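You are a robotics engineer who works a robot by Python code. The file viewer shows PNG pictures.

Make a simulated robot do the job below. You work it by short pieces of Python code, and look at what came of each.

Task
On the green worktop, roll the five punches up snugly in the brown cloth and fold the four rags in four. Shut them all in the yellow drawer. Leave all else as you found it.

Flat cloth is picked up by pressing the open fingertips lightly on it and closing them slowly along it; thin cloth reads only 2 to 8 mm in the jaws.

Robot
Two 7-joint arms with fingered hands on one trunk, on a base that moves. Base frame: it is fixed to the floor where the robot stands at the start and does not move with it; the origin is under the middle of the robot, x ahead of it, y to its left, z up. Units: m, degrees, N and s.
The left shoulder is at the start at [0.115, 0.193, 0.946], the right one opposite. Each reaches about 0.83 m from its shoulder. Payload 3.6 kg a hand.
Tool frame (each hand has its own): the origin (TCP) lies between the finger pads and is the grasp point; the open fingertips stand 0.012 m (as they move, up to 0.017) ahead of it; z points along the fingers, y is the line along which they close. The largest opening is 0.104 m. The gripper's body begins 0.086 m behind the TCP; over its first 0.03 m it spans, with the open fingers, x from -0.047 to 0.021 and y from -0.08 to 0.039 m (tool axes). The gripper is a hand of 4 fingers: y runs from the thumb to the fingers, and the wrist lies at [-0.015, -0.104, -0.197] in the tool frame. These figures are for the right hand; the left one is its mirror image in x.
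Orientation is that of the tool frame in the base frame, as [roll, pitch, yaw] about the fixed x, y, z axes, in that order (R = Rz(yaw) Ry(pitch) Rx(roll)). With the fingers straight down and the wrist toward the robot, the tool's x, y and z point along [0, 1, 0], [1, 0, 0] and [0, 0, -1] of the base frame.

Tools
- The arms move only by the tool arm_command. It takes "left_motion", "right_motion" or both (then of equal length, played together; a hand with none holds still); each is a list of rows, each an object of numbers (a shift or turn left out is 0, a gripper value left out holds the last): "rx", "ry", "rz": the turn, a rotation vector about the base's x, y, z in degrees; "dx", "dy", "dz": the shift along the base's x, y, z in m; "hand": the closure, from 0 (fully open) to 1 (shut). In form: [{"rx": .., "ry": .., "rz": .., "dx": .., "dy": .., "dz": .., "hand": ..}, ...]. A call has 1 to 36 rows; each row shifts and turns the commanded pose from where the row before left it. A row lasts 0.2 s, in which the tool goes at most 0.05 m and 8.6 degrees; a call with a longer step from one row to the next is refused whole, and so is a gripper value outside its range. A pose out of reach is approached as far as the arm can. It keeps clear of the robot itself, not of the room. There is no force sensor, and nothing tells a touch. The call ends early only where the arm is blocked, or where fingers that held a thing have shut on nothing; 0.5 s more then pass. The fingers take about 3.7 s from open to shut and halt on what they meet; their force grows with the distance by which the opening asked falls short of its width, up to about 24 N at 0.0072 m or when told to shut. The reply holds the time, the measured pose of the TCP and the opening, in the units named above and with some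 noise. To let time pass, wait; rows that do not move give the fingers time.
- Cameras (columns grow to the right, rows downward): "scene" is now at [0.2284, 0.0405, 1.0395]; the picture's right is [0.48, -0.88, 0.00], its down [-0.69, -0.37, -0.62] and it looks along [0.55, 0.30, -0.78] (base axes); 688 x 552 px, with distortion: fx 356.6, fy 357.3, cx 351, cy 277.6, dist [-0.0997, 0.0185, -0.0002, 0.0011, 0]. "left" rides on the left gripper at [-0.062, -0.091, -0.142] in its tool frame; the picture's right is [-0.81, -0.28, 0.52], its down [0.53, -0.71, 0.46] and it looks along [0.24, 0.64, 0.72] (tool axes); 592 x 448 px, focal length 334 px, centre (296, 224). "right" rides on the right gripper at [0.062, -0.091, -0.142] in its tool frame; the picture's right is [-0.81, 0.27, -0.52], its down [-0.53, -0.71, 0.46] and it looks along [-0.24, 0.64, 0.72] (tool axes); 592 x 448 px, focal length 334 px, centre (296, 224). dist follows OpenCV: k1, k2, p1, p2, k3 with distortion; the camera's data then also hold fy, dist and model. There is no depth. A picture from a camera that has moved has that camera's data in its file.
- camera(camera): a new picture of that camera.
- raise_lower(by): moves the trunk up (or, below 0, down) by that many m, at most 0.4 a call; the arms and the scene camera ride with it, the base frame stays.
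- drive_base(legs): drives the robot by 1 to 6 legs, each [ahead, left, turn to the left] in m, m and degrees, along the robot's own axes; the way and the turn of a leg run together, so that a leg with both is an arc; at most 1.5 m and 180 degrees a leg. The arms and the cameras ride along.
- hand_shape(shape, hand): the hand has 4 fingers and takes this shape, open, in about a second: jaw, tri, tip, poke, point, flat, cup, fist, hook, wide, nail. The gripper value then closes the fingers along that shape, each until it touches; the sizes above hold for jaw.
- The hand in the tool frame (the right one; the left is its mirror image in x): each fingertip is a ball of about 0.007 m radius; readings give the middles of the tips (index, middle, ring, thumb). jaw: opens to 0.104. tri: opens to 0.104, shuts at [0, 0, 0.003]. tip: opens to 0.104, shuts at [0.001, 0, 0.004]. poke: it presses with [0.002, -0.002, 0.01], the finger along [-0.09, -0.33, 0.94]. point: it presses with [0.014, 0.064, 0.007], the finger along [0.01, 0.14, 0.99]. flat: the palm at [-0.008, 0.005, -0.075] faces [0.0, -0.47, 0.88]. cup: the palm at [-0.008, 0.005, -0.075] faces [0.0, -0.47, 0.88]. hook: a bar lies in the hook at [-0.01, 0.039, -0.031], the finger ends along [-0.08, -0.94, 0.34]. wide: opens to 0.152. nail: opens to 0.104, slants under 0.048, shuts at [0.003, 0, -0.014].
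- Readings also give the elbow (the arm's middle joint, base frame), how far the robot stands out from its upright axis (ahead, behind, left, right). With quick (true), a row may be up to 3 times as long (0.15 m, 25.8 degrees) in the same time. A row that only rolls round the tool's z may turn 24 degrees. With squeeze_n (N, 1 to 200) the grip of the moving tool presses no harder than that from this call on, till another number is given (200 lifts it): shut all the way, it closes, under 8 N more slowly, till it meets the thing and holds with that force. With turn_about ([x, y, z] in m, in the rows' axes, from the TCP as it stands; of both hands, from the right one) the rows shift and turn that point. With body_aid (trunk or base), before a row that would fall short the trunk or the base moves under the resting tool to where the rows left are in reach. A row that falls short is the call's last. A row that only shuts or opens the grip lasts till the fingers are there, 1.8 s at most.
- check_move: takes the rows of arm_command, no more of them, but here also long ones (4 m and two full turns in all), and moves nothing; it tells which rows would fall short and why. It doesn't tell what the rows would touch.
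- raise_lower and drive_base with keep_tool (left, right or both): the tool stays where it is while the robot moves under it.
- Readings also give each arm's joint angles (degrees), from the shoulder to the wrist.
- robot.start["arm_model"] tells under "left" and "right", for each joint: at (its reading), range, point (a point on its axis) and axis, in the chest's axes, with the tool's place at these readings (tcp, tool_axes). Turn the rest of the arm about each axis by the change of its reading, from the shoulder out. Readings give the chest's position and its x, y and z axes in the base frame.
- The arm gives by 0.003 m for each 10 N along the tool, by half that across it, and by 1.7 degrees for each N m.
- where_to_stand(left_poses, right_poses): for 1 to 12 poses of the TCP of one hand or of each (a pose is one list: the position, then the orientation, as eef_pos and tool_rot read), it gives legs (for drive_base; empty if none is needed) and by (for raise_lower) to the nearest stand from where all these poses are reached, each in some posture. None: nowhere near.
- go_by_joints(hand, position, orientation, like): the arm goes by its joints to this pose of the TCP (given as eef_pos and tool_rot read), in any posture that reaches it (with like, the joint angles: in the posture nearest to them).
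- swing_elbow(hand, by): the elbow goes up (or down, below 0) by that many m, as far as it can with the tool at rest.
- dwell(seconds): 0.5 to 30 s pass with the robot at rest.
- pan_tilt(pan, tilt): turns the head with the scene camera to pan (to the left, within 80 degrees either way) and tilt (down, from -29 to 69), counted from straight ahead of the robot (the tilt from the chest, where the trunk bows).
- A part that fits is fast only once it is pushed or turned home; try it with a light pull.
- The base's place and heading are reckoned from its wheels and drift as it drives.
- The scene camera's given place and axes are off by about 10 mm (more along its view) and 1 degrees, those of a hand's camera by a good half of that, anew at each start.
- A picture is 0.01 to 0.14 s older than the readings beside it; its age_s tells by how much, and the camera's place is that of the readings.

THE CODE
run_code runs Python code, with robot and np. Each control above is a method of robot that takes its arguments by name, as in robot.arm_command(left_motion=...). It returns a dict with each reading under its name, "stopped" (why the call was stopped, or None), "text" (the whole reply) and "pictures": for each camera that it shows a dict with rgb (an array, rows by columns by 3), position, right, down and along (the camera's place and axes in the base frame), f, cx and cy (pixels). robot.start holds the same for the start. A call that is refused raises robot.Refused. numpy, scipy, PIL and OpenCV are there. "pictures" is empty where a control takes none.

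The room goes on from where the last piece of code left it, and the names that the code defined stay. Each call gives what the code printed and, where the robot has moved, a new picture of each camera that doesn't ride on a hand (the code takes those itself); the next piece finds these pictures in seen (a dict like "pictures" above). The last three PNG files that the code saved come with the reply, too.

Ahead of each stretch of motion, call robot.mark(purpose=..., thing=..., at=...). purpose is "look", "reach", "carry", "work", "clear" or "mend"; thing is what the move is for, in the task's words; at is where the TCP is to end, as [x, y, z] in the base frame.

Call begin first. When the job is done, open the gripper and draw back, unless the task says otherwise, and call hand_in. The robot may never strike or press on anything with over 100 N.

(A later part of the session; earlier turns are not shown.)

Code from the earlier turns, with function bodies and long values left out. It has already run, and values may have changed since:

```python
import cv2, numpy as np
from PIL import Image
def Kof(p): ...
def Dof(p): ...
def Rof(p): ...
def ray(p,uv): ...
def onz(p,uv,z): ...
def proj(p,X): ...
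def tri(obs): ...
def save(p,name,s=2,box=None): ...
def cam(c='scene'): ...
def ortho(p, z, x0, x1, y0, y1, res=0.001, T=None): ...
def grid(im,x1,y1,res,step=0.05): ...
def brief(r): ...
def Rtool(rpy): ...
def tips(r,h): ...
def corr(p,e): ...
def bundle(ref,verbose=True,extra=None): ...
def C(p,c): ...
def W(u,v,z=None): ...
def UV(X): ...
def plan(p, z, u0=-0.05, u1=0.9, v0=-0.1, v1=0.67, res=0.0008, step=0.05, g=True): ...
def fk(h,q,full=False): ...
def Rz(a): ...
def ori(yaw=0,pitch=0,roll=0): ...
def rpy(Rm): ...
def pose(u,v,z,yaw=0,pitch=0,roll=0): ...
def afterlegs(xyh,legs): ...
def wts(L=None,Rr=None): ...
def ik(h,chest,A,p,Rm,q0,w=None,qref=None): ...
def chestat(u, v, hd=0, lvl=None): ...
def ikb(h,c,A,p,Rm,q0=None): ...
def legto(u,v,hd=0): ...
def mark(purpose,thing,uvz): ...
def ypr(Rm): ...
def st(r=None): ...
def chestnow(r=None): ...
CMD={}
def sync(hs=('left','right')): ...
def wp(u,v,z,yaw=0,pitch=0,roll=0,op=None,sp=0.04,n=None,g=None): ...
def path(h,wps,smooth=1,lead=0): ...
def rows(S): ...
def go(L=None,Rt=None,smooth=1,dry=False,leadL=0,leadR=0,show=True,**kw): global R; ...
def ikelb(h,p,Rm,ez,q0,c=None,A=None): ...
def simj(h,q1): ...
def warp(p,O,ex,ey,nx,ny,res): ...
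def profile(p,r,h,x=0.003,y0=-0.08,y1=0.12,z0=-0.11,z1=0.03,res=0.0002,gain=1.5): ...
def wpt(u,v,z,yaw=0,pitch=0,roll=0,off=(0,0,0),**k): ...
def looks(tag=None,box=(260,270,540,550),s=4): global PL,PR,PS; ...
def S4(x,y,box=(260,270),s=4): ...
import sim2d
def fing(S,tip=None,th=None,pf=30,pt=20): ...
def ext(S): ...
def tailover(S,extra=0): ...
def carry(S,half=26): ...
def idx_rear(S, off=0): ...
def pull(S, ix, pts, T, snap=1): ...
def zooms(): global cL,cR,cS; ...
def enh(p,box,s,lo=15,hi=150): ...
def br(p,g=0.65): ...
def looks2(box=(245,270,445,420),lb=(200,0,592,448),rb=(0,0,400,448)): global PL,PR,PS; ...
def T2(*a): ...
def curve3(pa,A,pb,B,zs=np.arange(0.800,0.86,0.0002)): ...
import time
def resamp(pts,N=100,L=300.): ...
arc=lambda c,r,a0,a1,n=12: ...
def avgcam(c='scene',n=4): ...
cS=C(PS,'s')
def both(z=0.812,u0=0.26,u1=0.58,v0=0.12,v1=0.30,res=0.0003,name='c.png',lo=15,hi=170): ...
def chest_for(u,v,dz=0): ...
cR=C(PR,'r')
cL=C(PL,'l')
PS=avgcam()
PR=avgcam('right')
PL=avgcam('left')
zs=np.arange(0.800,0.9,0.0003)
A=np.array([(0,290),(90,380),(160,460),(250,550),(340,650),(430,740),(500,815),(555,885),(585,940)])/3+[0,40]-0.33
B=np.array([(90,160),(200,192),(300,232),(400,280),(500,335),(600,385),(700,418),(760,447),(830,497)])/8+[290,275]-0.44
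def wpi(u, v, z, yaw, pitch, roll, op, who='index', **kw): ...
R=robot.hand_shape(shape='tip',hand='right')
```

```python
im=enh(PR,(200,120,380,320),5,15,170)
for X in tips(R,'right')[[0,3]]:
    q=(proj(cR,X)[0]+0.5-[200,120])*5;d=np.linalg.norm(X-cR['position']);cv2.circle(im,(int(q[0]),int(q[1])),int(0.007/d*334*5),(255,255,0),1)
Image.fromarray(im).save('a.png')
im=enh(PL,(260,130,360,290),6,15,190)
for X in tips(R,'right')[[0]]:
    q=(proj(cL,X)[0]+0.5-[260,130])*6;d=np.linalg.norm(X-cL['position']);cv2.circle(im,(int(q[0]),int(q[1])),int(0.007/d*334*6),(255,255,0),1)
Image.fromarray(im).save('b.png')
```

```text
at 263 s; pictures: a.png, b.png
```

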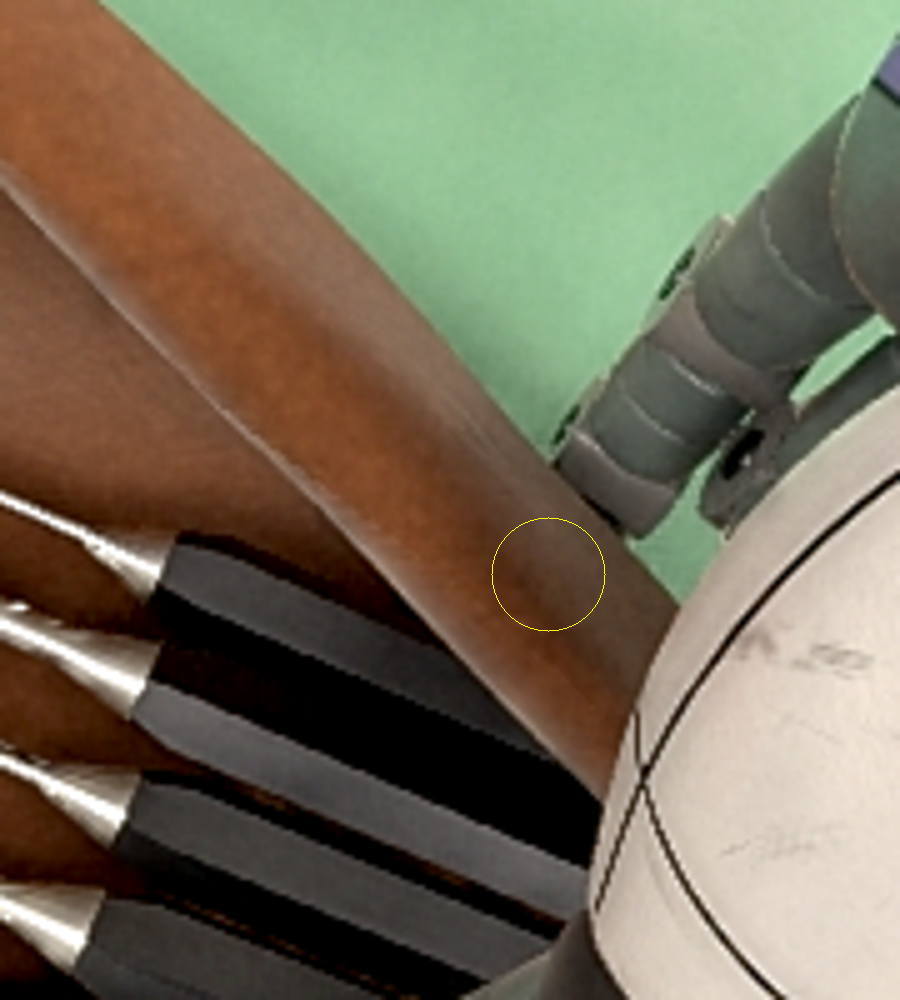

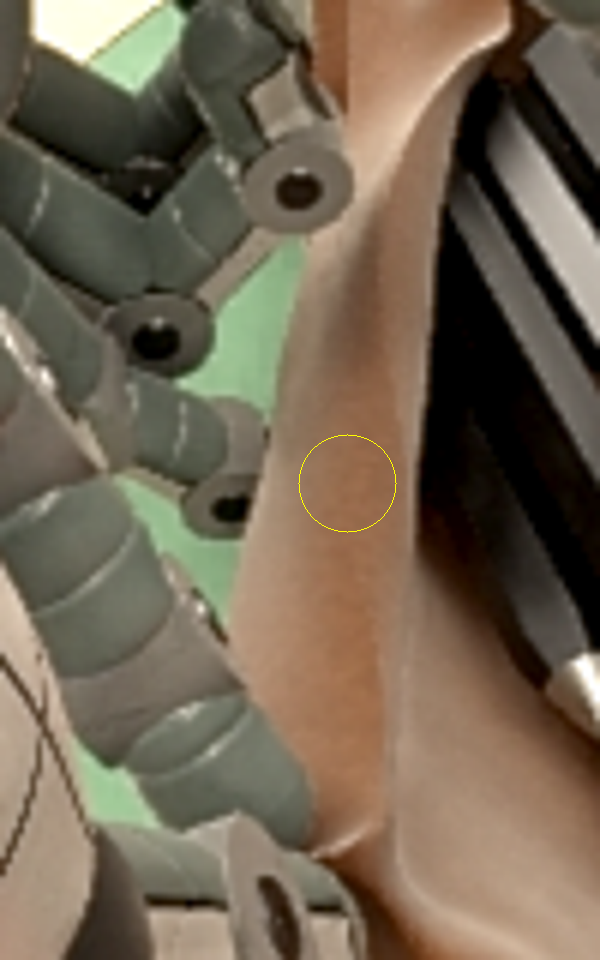

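```python
mark('mend','far edge of the brown cloth',(0.47,0.182,0.832))
go(L=[wp(0.328,0.215,0.882,-88,0,n=10)],
   Rt=[wpi(0.424,0.232,0.831,0,-13,-8,0.05,n=3),wpi(0.442,0.218,0.831,0,-10,-3,0.044,n=3),wpi(0.468,0.207,0.828,0,-8,3,0.04,n=4)],squeeze_n=14)
print(np.round([UV(x) for x in tips(R,'right')],4))
looks2(box=(235,250,465,430),lb=(100,0,592,448))
```

```text
left uvz [0.3283 0.2156 0.8821] ypr [-87.7   0.    0.2] open 0.0041 tip q [ 62.  25. -38.  81.  73. -82. -57.] elb [ 0.1  -0.03  1.04]
right uvz [0.4683 0.1802 0.8348] ypr [-0.1 -7.9  3.1] open 0.0406 tip q [ 48.  20. -47. 104.  10. -90.  47.] elb [ 0.68 -0.08  0.98]
t 265.2 base [ 0.4035 -0.287 ] 0.3 chest [ 0.4064 -0.2572  1.2492]
 err left [0.3 0.6 0.1] tips z [0.8727 0.933  0.9396 0.8733]
 err right [ 0.5 -0.5 -0.4] tips z [0.8203 0.8755 0.8843 0.8282]
[[0.4684 0.2071 0.8273]
 [0.4743 0.1831 0.8825]
 [0.4908 0.1819 0.8913]
 [0.468  0.1531 0.8352]]
at 266 s; pictures: scene, a.png, b.png
```

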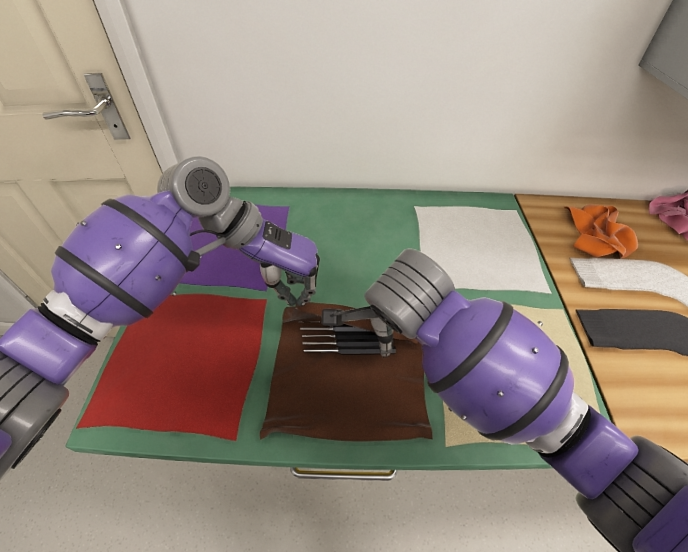

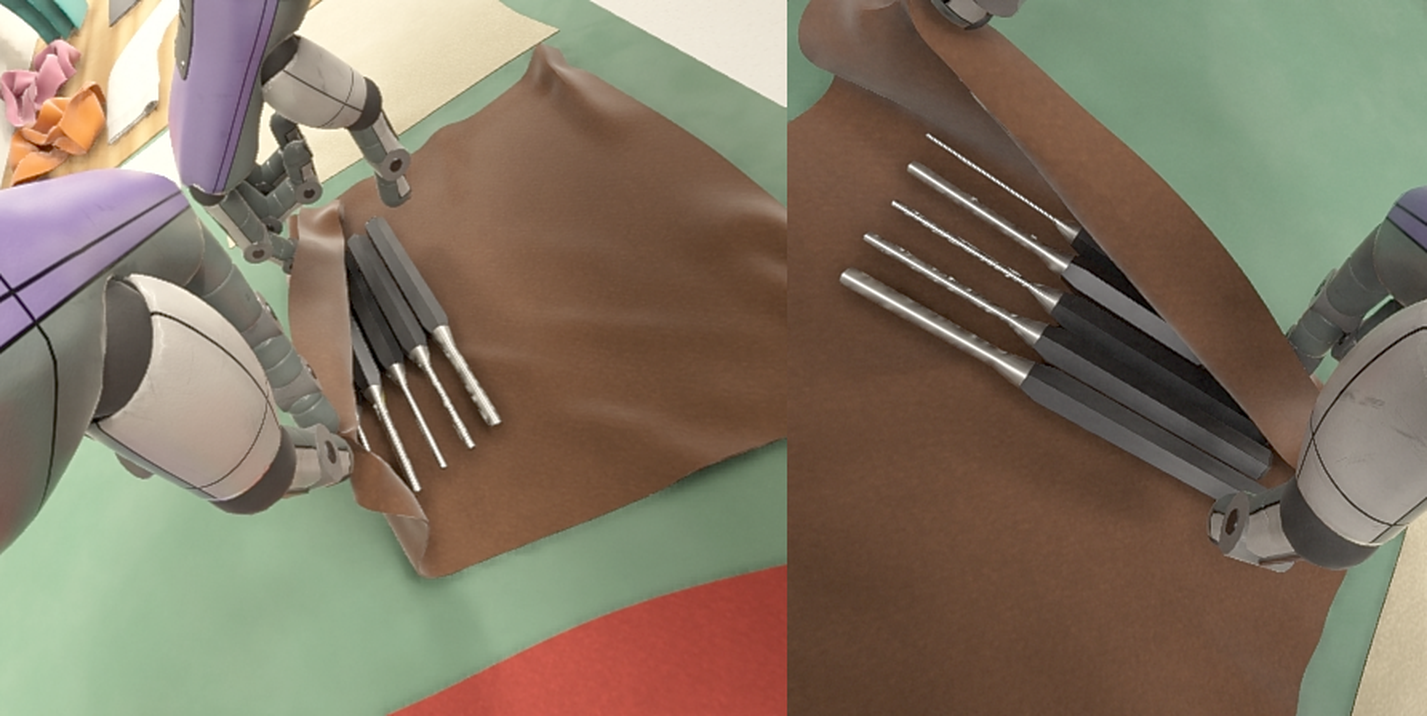

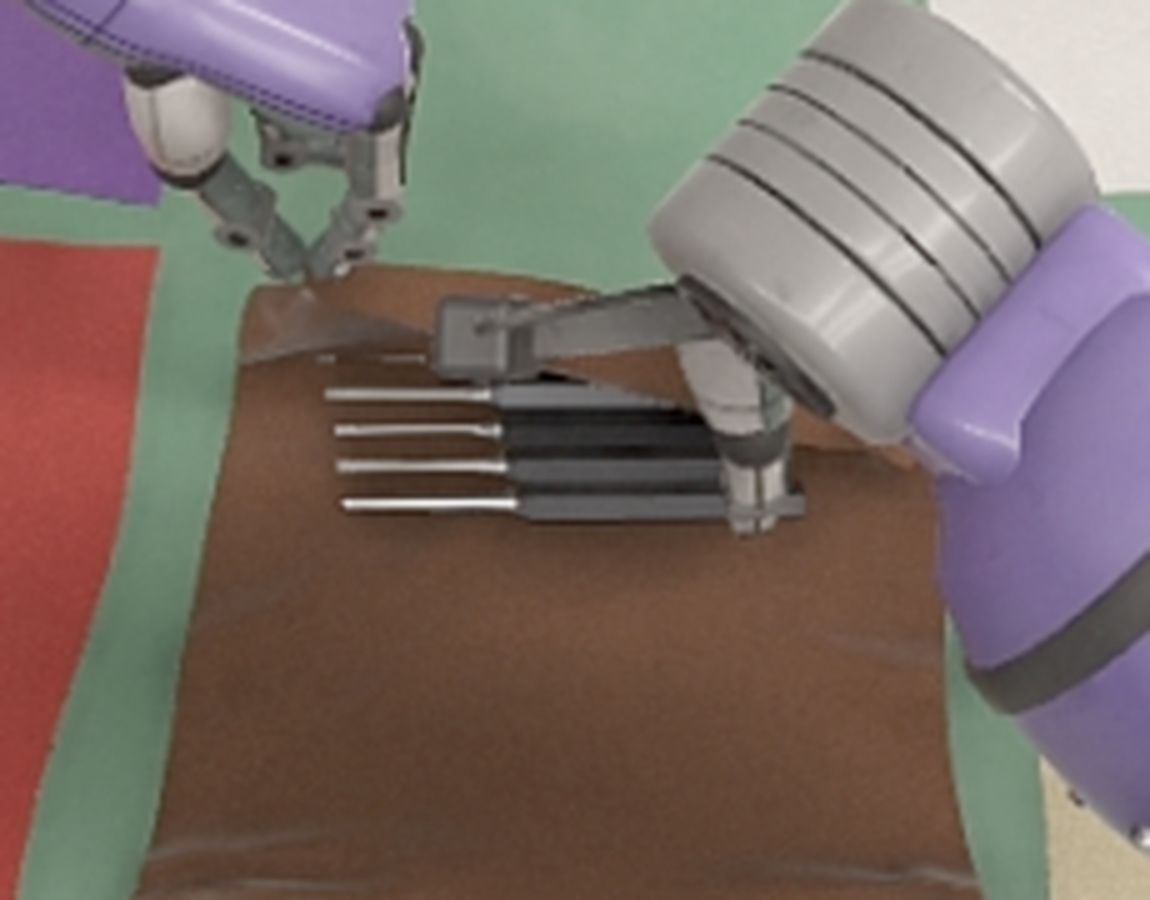

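```python
mark('mend','far edge of the brown cloth',(0.507,0.19,0.83))
go(Rt=[wpi(0.49,0.204,0.829,0,-5,4,0.032,n=3),wpi(0.508,0.205,0.830,0,-2,4,0.026,n=3)],squeeze_n=4)
print(np.round([UV(x) for x in tips(R,'right')],4))
looks2(box=(235,250,465,430),lb=(100,0,592,448))
im=enh(PR,(220,150,380,330),5,15,170)
for X in tips(R,'right')[[0,3]]:
    q=(proj(cR,X)[0]+0.5-[220,150])*5;d=np.linalg.norm(X-cR['position']);cv2.circle(im,(int(q[0]),int(q[1])),int(0.007/d*334*5),(255,255,0),1)
im2=enh(PL,(250,90,350,202),8,15,190)
for X in tips(R,'right')[[0]]:
    q=(proj(cL,X)[0]+0.5-[250,90])*8;d=np.linalg.norm(X-cL['position']);cv2.circle(im2,(int(q[0]),int(q[1])),int(0.007/d*334*8),(255,255,0),1)
Image.fromarray(np.hstack([im2,im[:896]])).save('b.png')
```

```text
left uvz [0.3283 0.2156 0.8821] ypr [-87.7   0.    0.2] open 0.0041 tip q [ 62.  25. -38.  81.  73. -82. -57.] elb [ 0.1  -0.03  1.04]
right uvz [0.5078 0.1851 0.8349] ypr [-0.1 -2.2  3.9] open 0.0229 tip q [ 44.  26. -45. 109.   7. -84.  47.] elb [ 0.72 -0.1   0.98]
t 267.8 base [ 0.4035 -0.287 ] 0.3 chest [ 0.4064 -0.257   1.2492]
 err right [ 0.1 -0.1  0.7] tips z [0.8227 0.8757 0.8865 0.8254]
[[0.5072 0.2047 0.8297]
 [0.5131 0.1832 0.8827]
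 [0.5294 0.1798 0.8935]
 [0.5078 0.1636 0.8324]]
at 268 s; pictures: scene, a.png, b.png
```

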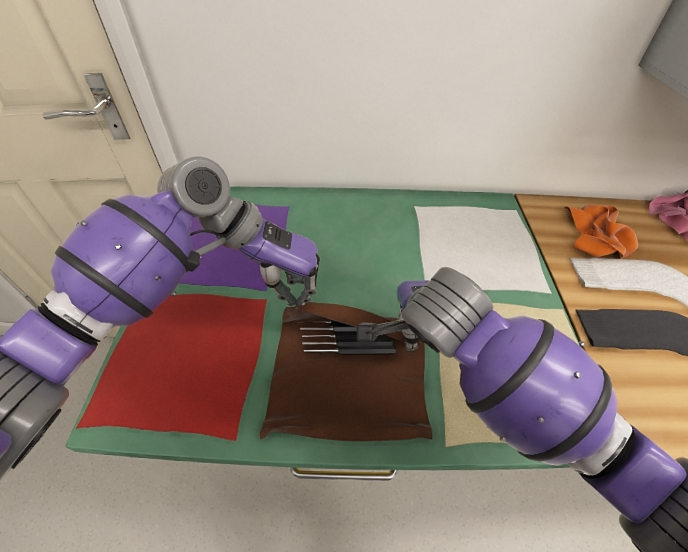

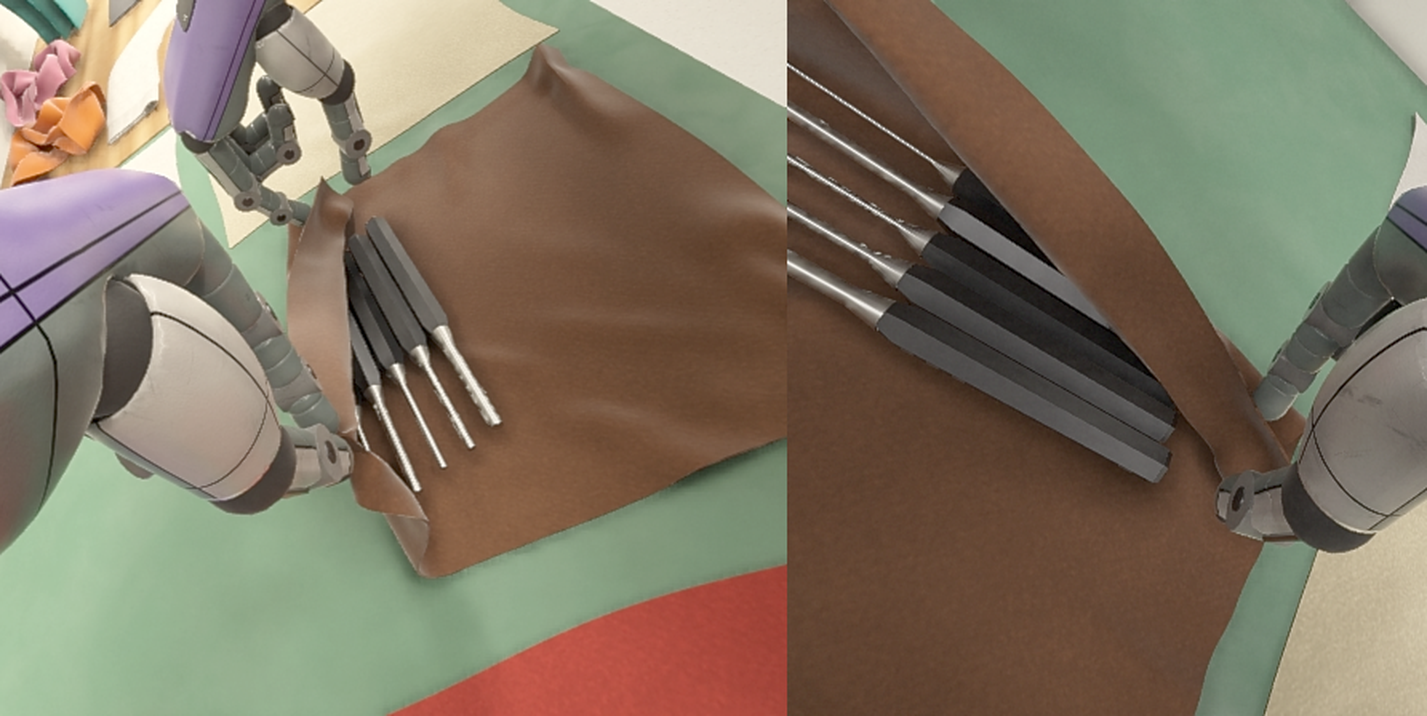

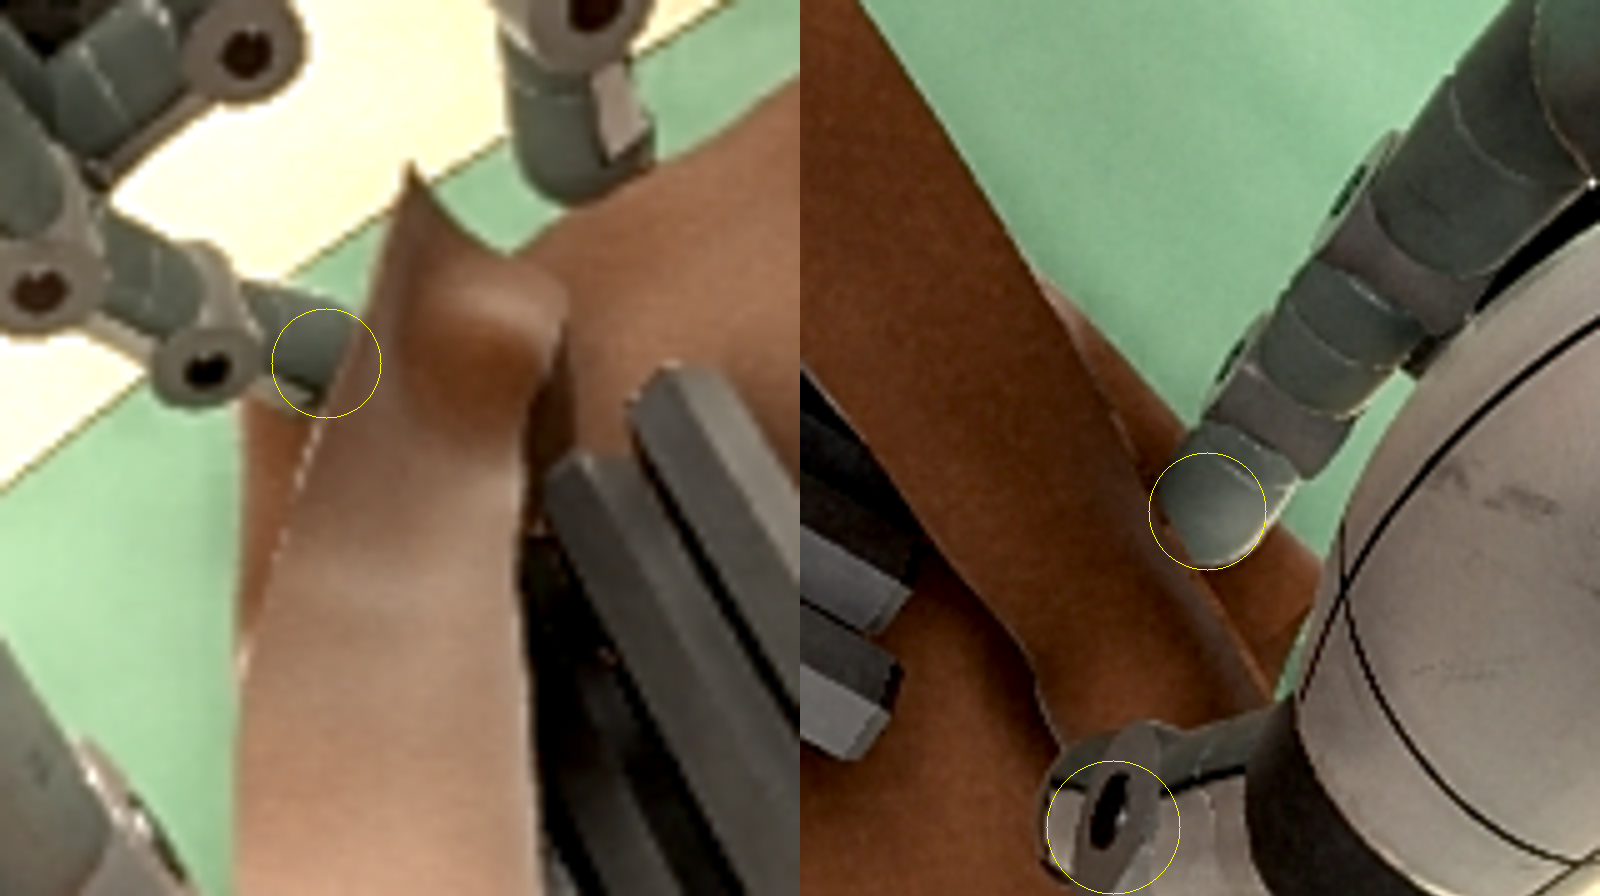

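```python
w=wpi(0.508,0.2025,0.8272,0,-2,4,0.0,n=7);w['g']=1.0
w2=dict(w);w2['n']=2
go(Rt=[w,w2],squeeze_n=8,smooth=0)
print(np.round([UV(x) for x in tips(R,'right')],4))
PR=avgcam('right',2);PL=avgcam('left',2);zooms()
Image.fromarray(np.hstack([enh(PL,(250,90,350,202),8,15,190),enh(PR,(220,150,380,330),5,15,170)[:896]])).save('b.png')
```

```text
left uvz [0.3283 0.2156 0.8821] ypr [-87.7   0.    0.2] open 0.0041 tip q [ 62.  25. -38.  81.  73. -82. -57.] elb [ 0.1  -0.03  1.04]
right uvz [0.5079 0.1952 0.8309] ypr [-0.1 -2.3  3.9] open 0.0 tip q [ 45.  26. -45. 106.   8. -83.  46.] elb [ 0.71 -0.1   0.98]
t 270.1 base [ 0.4035 -0.287 ] 0.3 chest [ 0.4064 -0.257   1.2492]
 err right [ 0.2 -0.5 -0. ] tips z [0.8193 0.8736 0.8825 0.8209]
[[0.5064 0.2017 0.8263]
 [0.5139 0.1935 0.8806]
 [0.529  0.1904 0.8895]
 [0.508  0.1875 0.8279]]
at 273 s; pictures: scene, b.png
```

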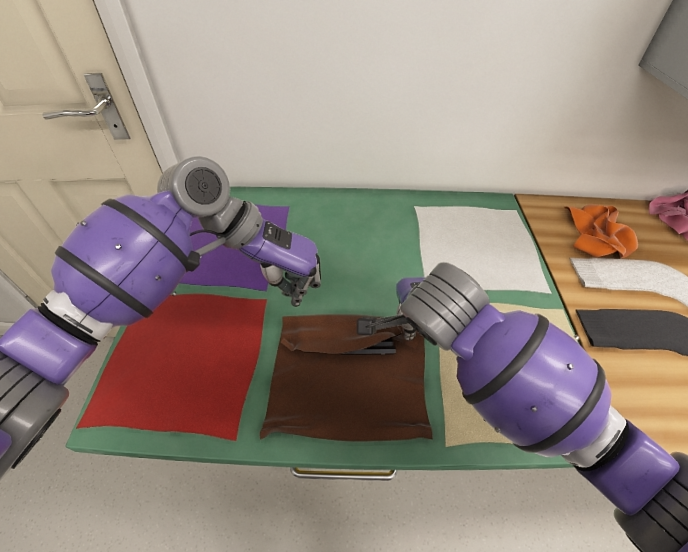

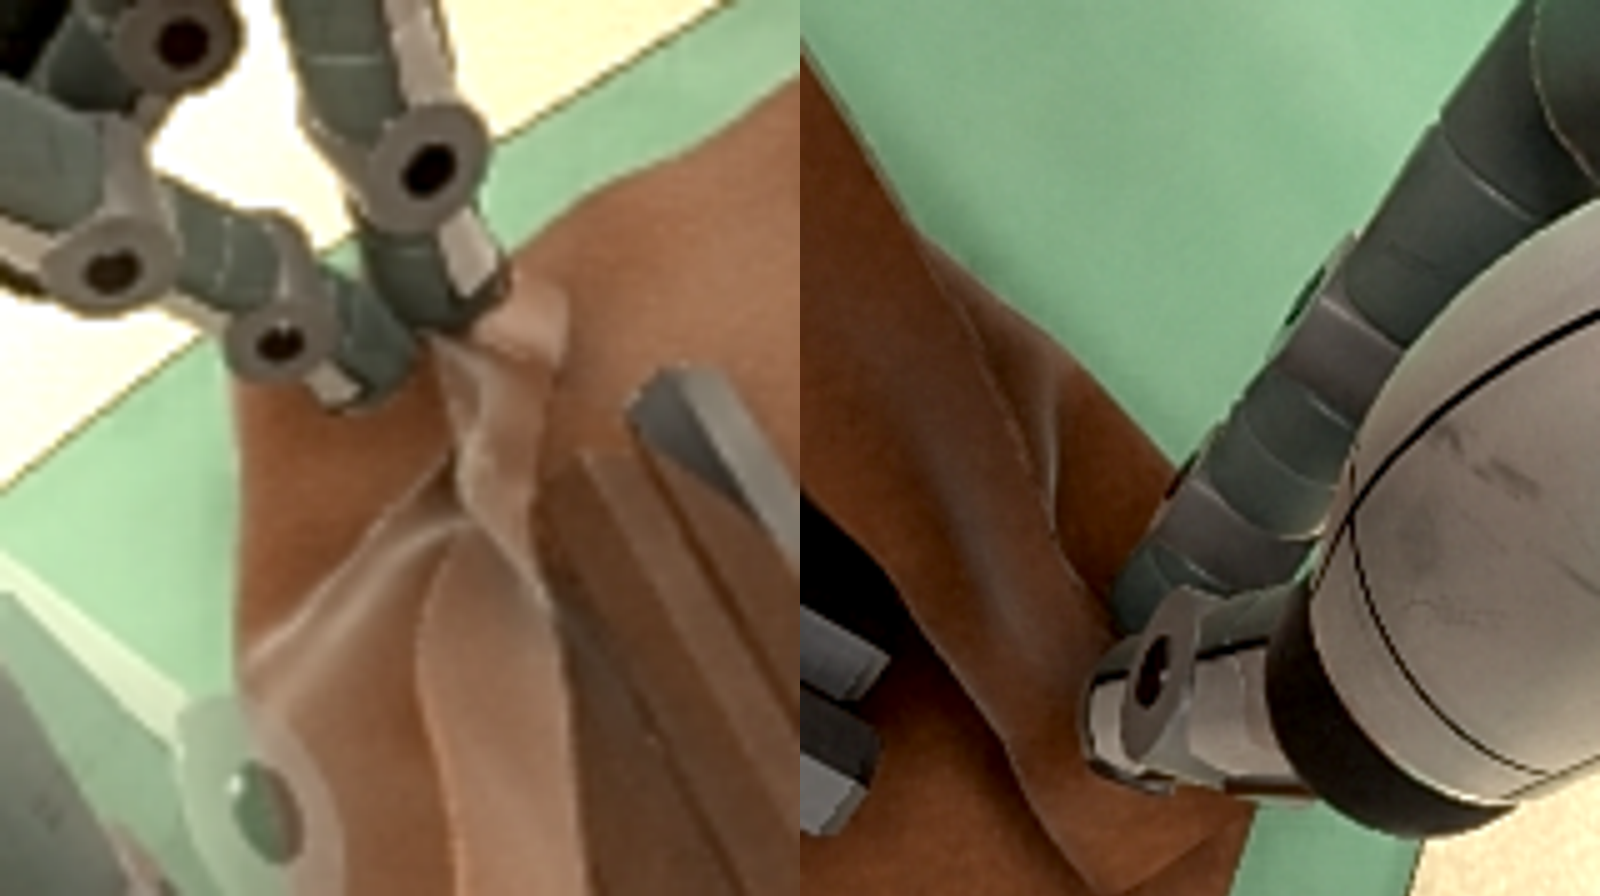

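```python
looks2(box=(255,270,455,430),lb=(100,0,592,448));both(z=0.815,v0=0.12,v1=0.27)
```

```text
at 279 s; pictures: a.png, b.png, c.png
```

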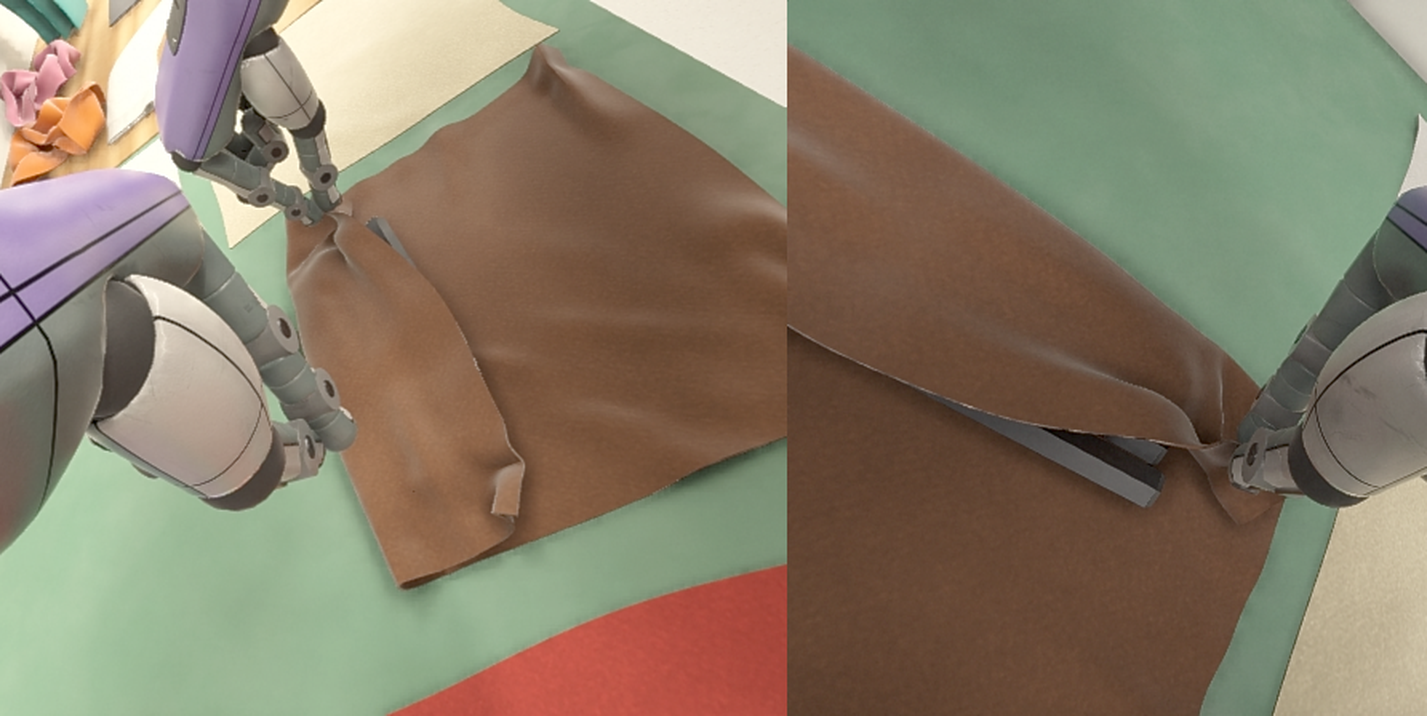

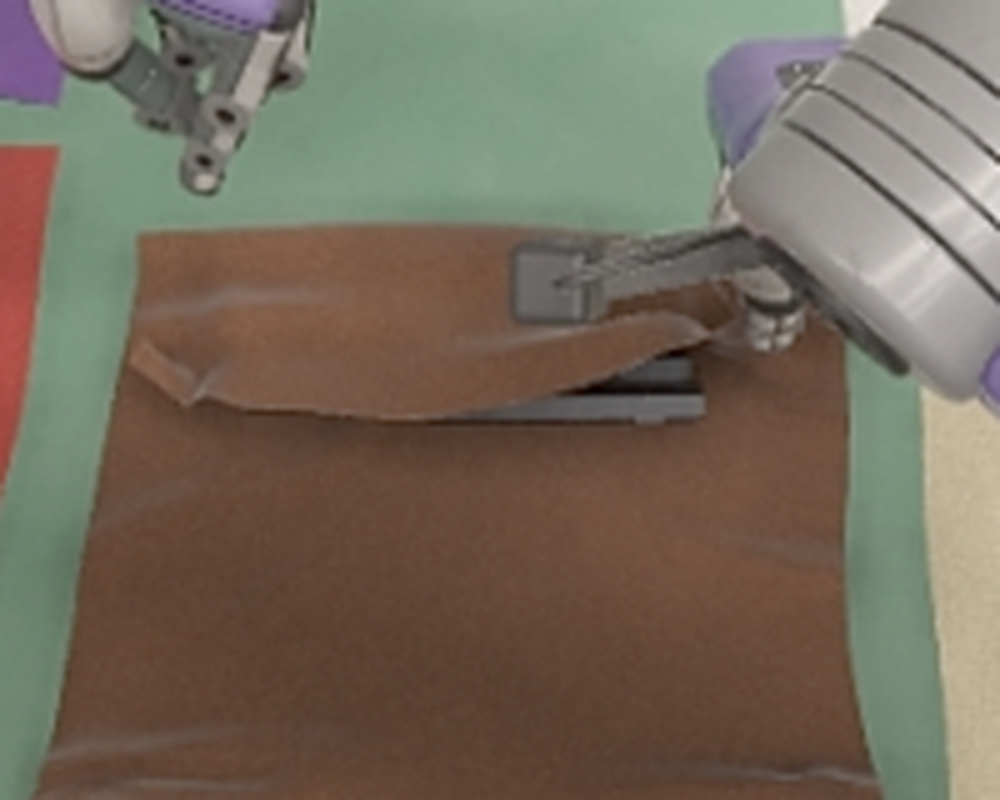

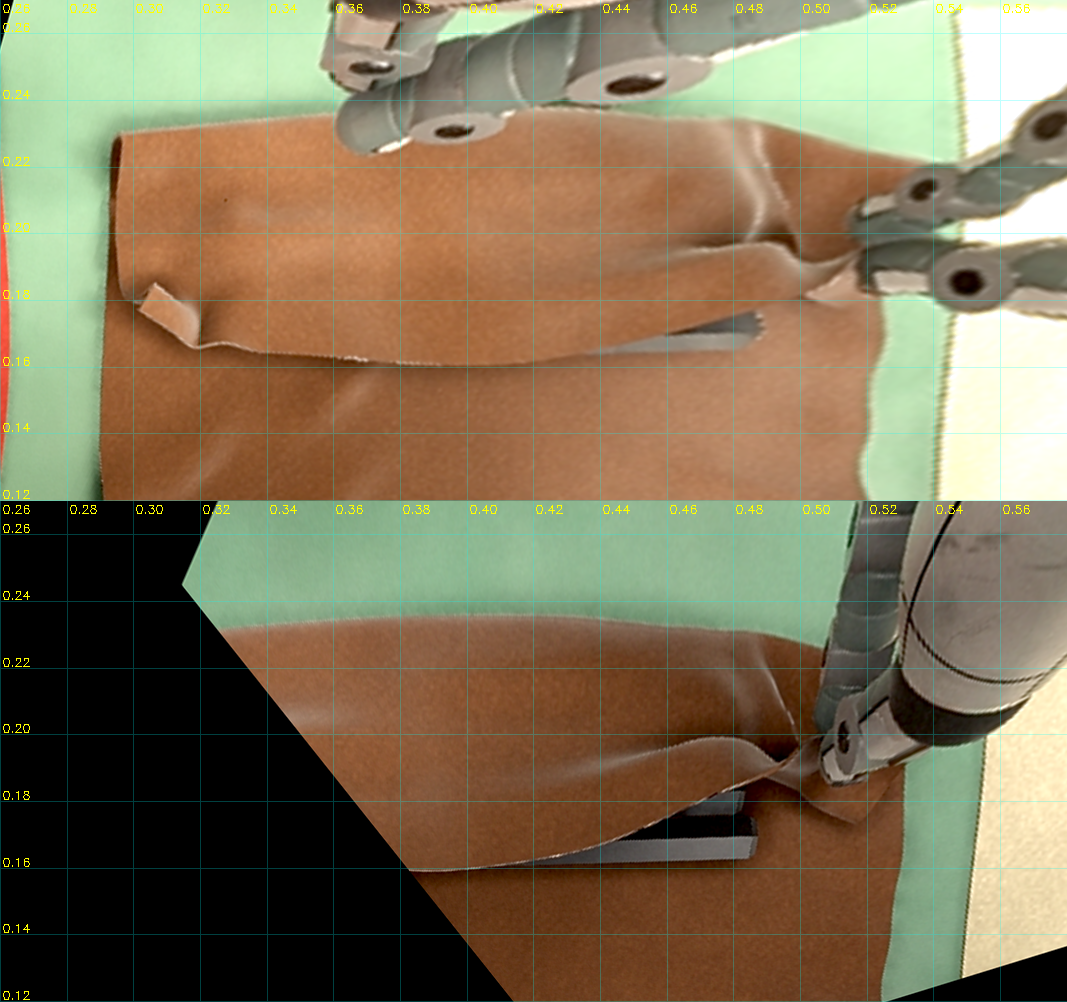

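```python
mark('work','the brown cloth, over the punches',(0.512,0.158,0.822))
CMD['right'][2]=1.0
try:
    go(L=[wp(0.325,0.205,0.884,-80,0,op=0.03,n=7)],Rt=[wp(0.510,0.178,0.832,0,-2,3,n=3),wp(0.512,0.159,0.823,0,-2,2,n=4)],squeeze_n=7)
except RuntimeError as e: print(e)
looks2(box=(255,270,455,430),lb=(100,0,592,448));both(z=0.815,v0=0.12,v1=0.27)
```

```text
left uvz [0.3247 0.2056 0.8841] ypr [-80.2  -0.1   0.2] open 0.029 tip q [ 58.  27. -36.  89.  69. -80. -47.] elb [ 0.09 -0.05  1.03]
right uvz [0.5117 0.1587 0.8228] ypr [ 0.  -2.   1.8] open 0.0 tip q [ 39.  30. -45. 114.   7. -82.  50.] elb [ 0.73 -0.13  0.98]
t 281.8 base [ 0.4035 -0.287 ] 0.3 chest [ 0.4064 -0.2569  1.2491]
 err left [-0.3  0.6  0.1] tips z [0.872  0.924  0.9322 0.8745]
 err right [-0.3 -0.3 -0.2] tips z [0.8121 0.8749 0.8826 0.812 ]
at 282 s; pictures: scene, a.png, b.png, c.png
```

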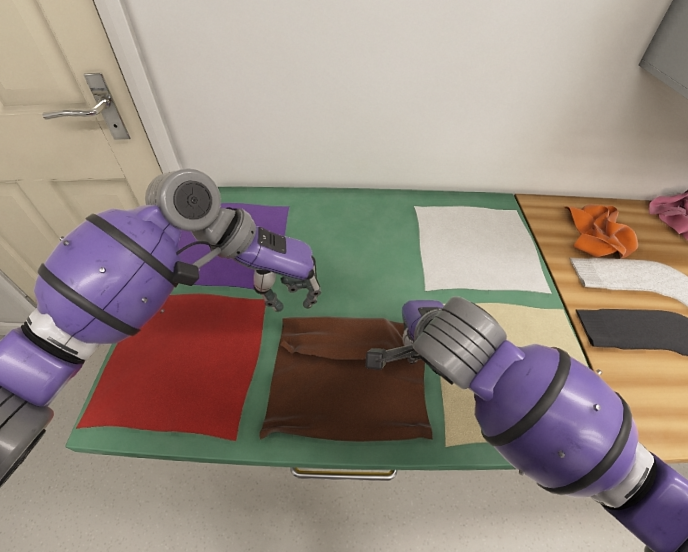

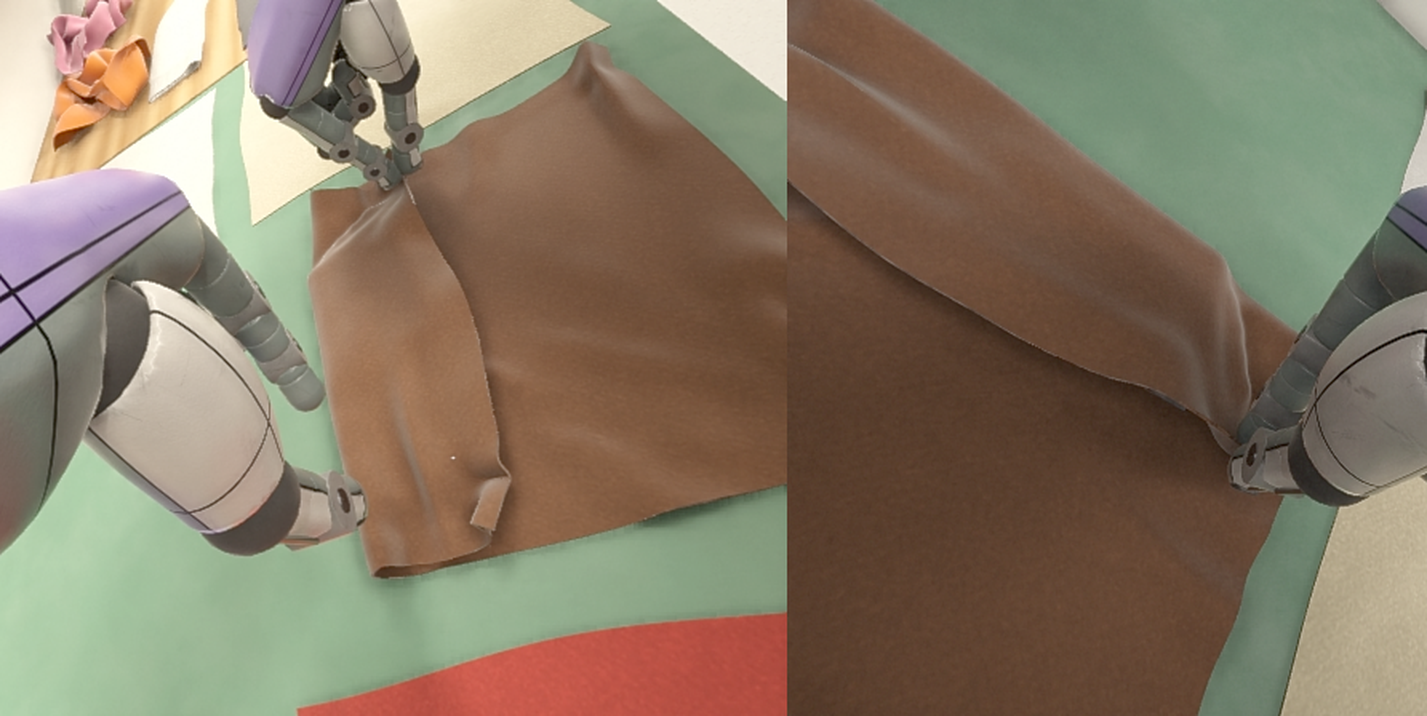

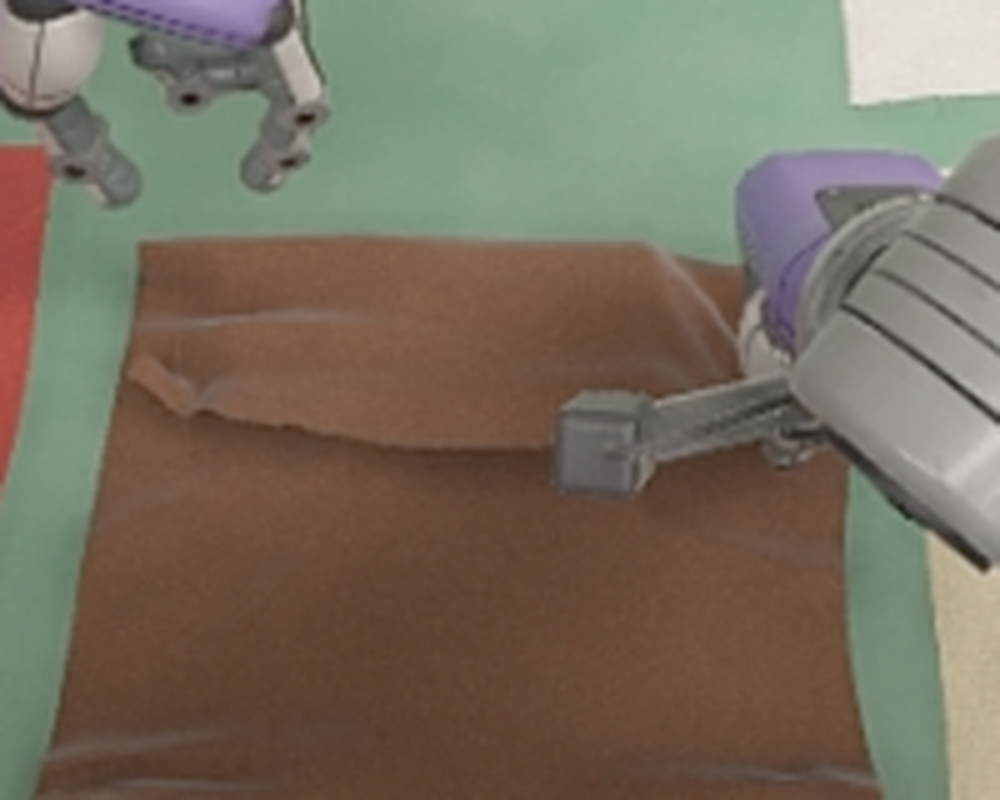

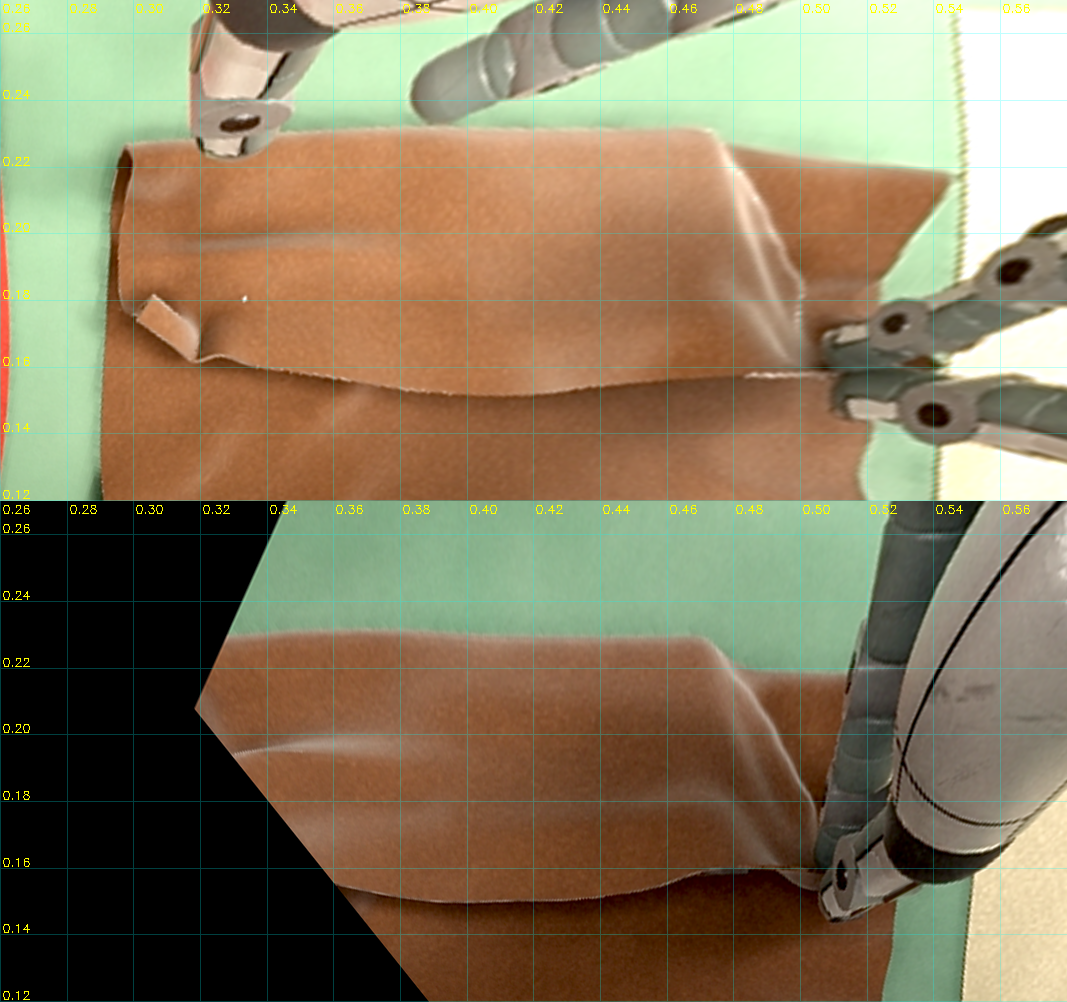

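```python
PAR2=[dict(mt=.4,mcc=.8,mbc=.6,c=7,mbb=.4,mf=1.3),dict(mt=.3,mcc=.6,mbc=.5,c=7,mbb=.3,mf=1.2),dict(mt=.4,mcc=1.0,mbc=.8,c=8,mbb=.5,mf=1.5),dict(mt=.5,mcc=.6,mbc=.6,c=6,mbb=.6,mf=1.2),dict(mt=.5,mcc=.8,mbc=.5,c=8,mbb=.25,mf=1.2),dict(mt=.6,mcc=.6,mbc=.7,c=7,mbb=.8,mf=1.2)]
pts=[25+1.25j]+arc(220+9.1j,7.85,-90,90)+[160+17j,150+16j]
S0=sim2d.Sim(PAR2,[x+9.1j for x in (166,179.5,193,206.5,220)]);S0.z[:]=resamp(pts);S0.run(0.3,snap=0)
t=time.time()
def comp(S,tips_,T=0.5,anchor=True):
    for f,th in tips_:
        S.run(T,*fing(S,f,th,pf=25,pt=30),pin=[(5,S.z[:,5].copy())] if anchor else None,snap=1)
A_=S0.fork();A_.snap();A_.put(*fing(A_,242+9j,140+10.3j,pf=25,pt=30))
comp(A_,[(236+9j,152+10.3j),(236+9j,162+11.5j),(236+9j,171+12j),(236+9j,179+12j),(246+9j,168+14j)],T=0.4)
A_.put(*fing(A_));A_.run(0.5)
A_.draw('a.png',w=130,sc=1.6,H=55);print(time.time()-t,ext(A_))
B_=S0.fork();B_.snap();B_.put(*fing(B_,242+9j,140+9j,pf=25,pt=30))
comp(B_,[(236+9j,152+9.3j),(234+15j,155+9.3j),(227+22j,155+9.3j),(218+24j,155+9.3j),(230+30j,146+9.3j)],T=0.4,anchor=False)
B_.put(*fing(B_));B_.run(0.5)
B_.draw('b.png',w=130,sc=1.6,H=55);print(time.time()-t,ext(B_))
```

```text
len 289.627669024247
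15.271726608276367 [96. 93. 94. 82. 85. 83.]
30.28642439842224 [74. 69. 88. 63. 71. 69.]
at 282 s; pictures: a.png, b.png
```

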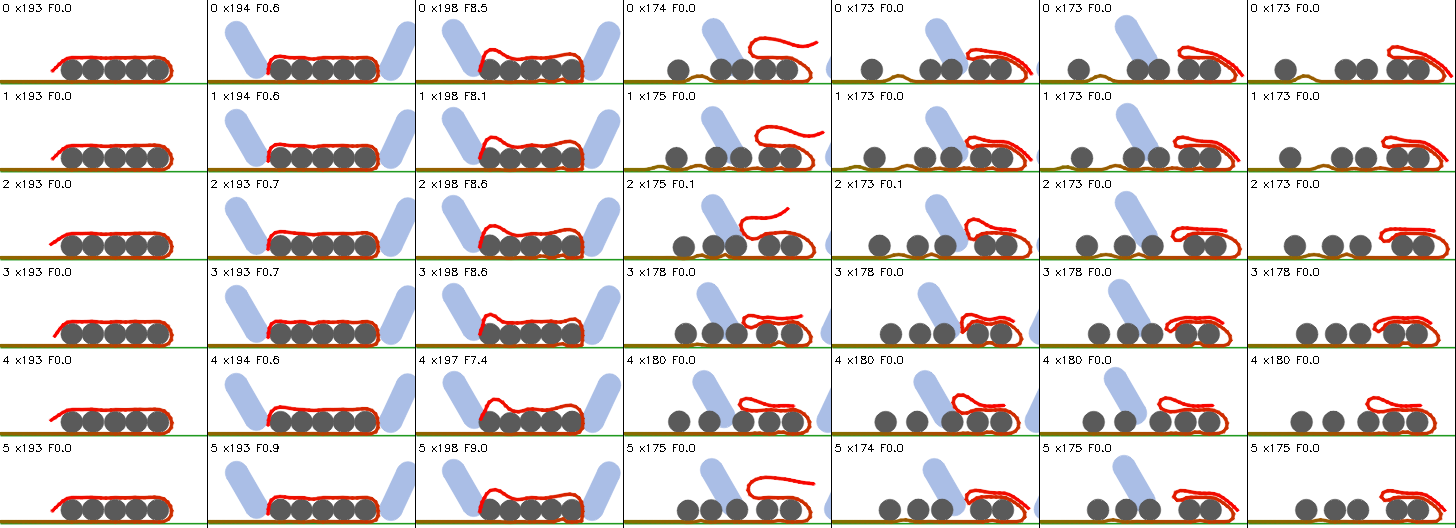

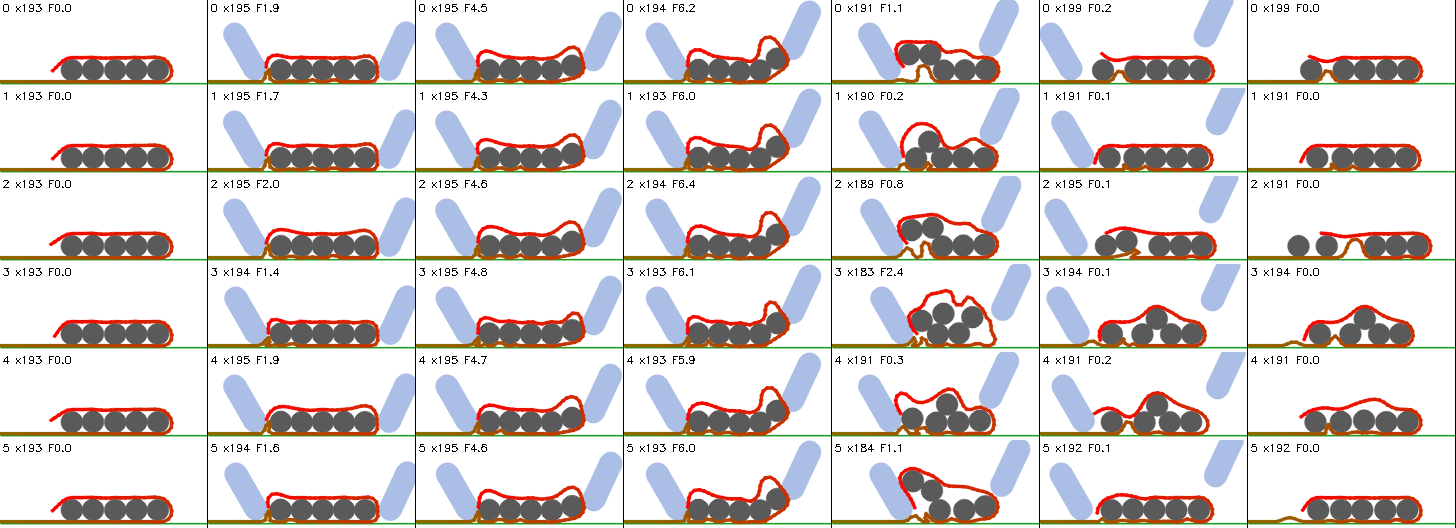

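```python
PS=avgcam();cS=C(PS,'s')
a=plan(br(cS),0.803,0.24,0.58,-0.01,0.12,res=0.00028,step=0.02)
b=plan(br(cL),0.803,0.24,0.58,-0.01,0.12,res=0.00028,step=0.02)
Image.fromarray(np.vstack([a,b])).save('a.png')
c,A=chestnow()
for h,s,u in (('left',-1,0.32),('right',1,0.505)):
    for v,z in ((0.04,0.812),(0.15,0.93),(0.265,0.815)):
        q,e,pts=ikb(h,c,A,W(u,v,z),ori(88*s,0),np.array(R['left_joint angles']));print(h,v,z,np.round(q),round(e,1),np.round(UV(pts[3]),2))
```

```text
left 0.04 0.812 [ 47.  50. -59. 115.  71. -55. -40.] 0.0 [-0.01 -0.13  1.05]
left 0.15 0.93 [ 74.  46. -63. 104.  89. -66. -41.] 0.0 [ 0.01 -0.04  1.11]
left 0.265 0.815 [ 73.  21. -55.  53.  87. -69. -74.] 0.0 [0.12 0.01 1.07]
right 0.04 0.812 [ 46.  52. -58. 115.  72. -55. -42.] 0.0 [ 0.83 -0.13  1.06]
right 0.15 0.93 [ 73.  48. -62. 104.  91. -66. -43.] 0.0 [ 0.81 -0.05  1.11]
right 0.265 0.815 [ 72.  22. -55.  53.  87. -69. -75.] 0.0 [0.7  0.01 1.07]
at 282 s; pictures: a.png
```

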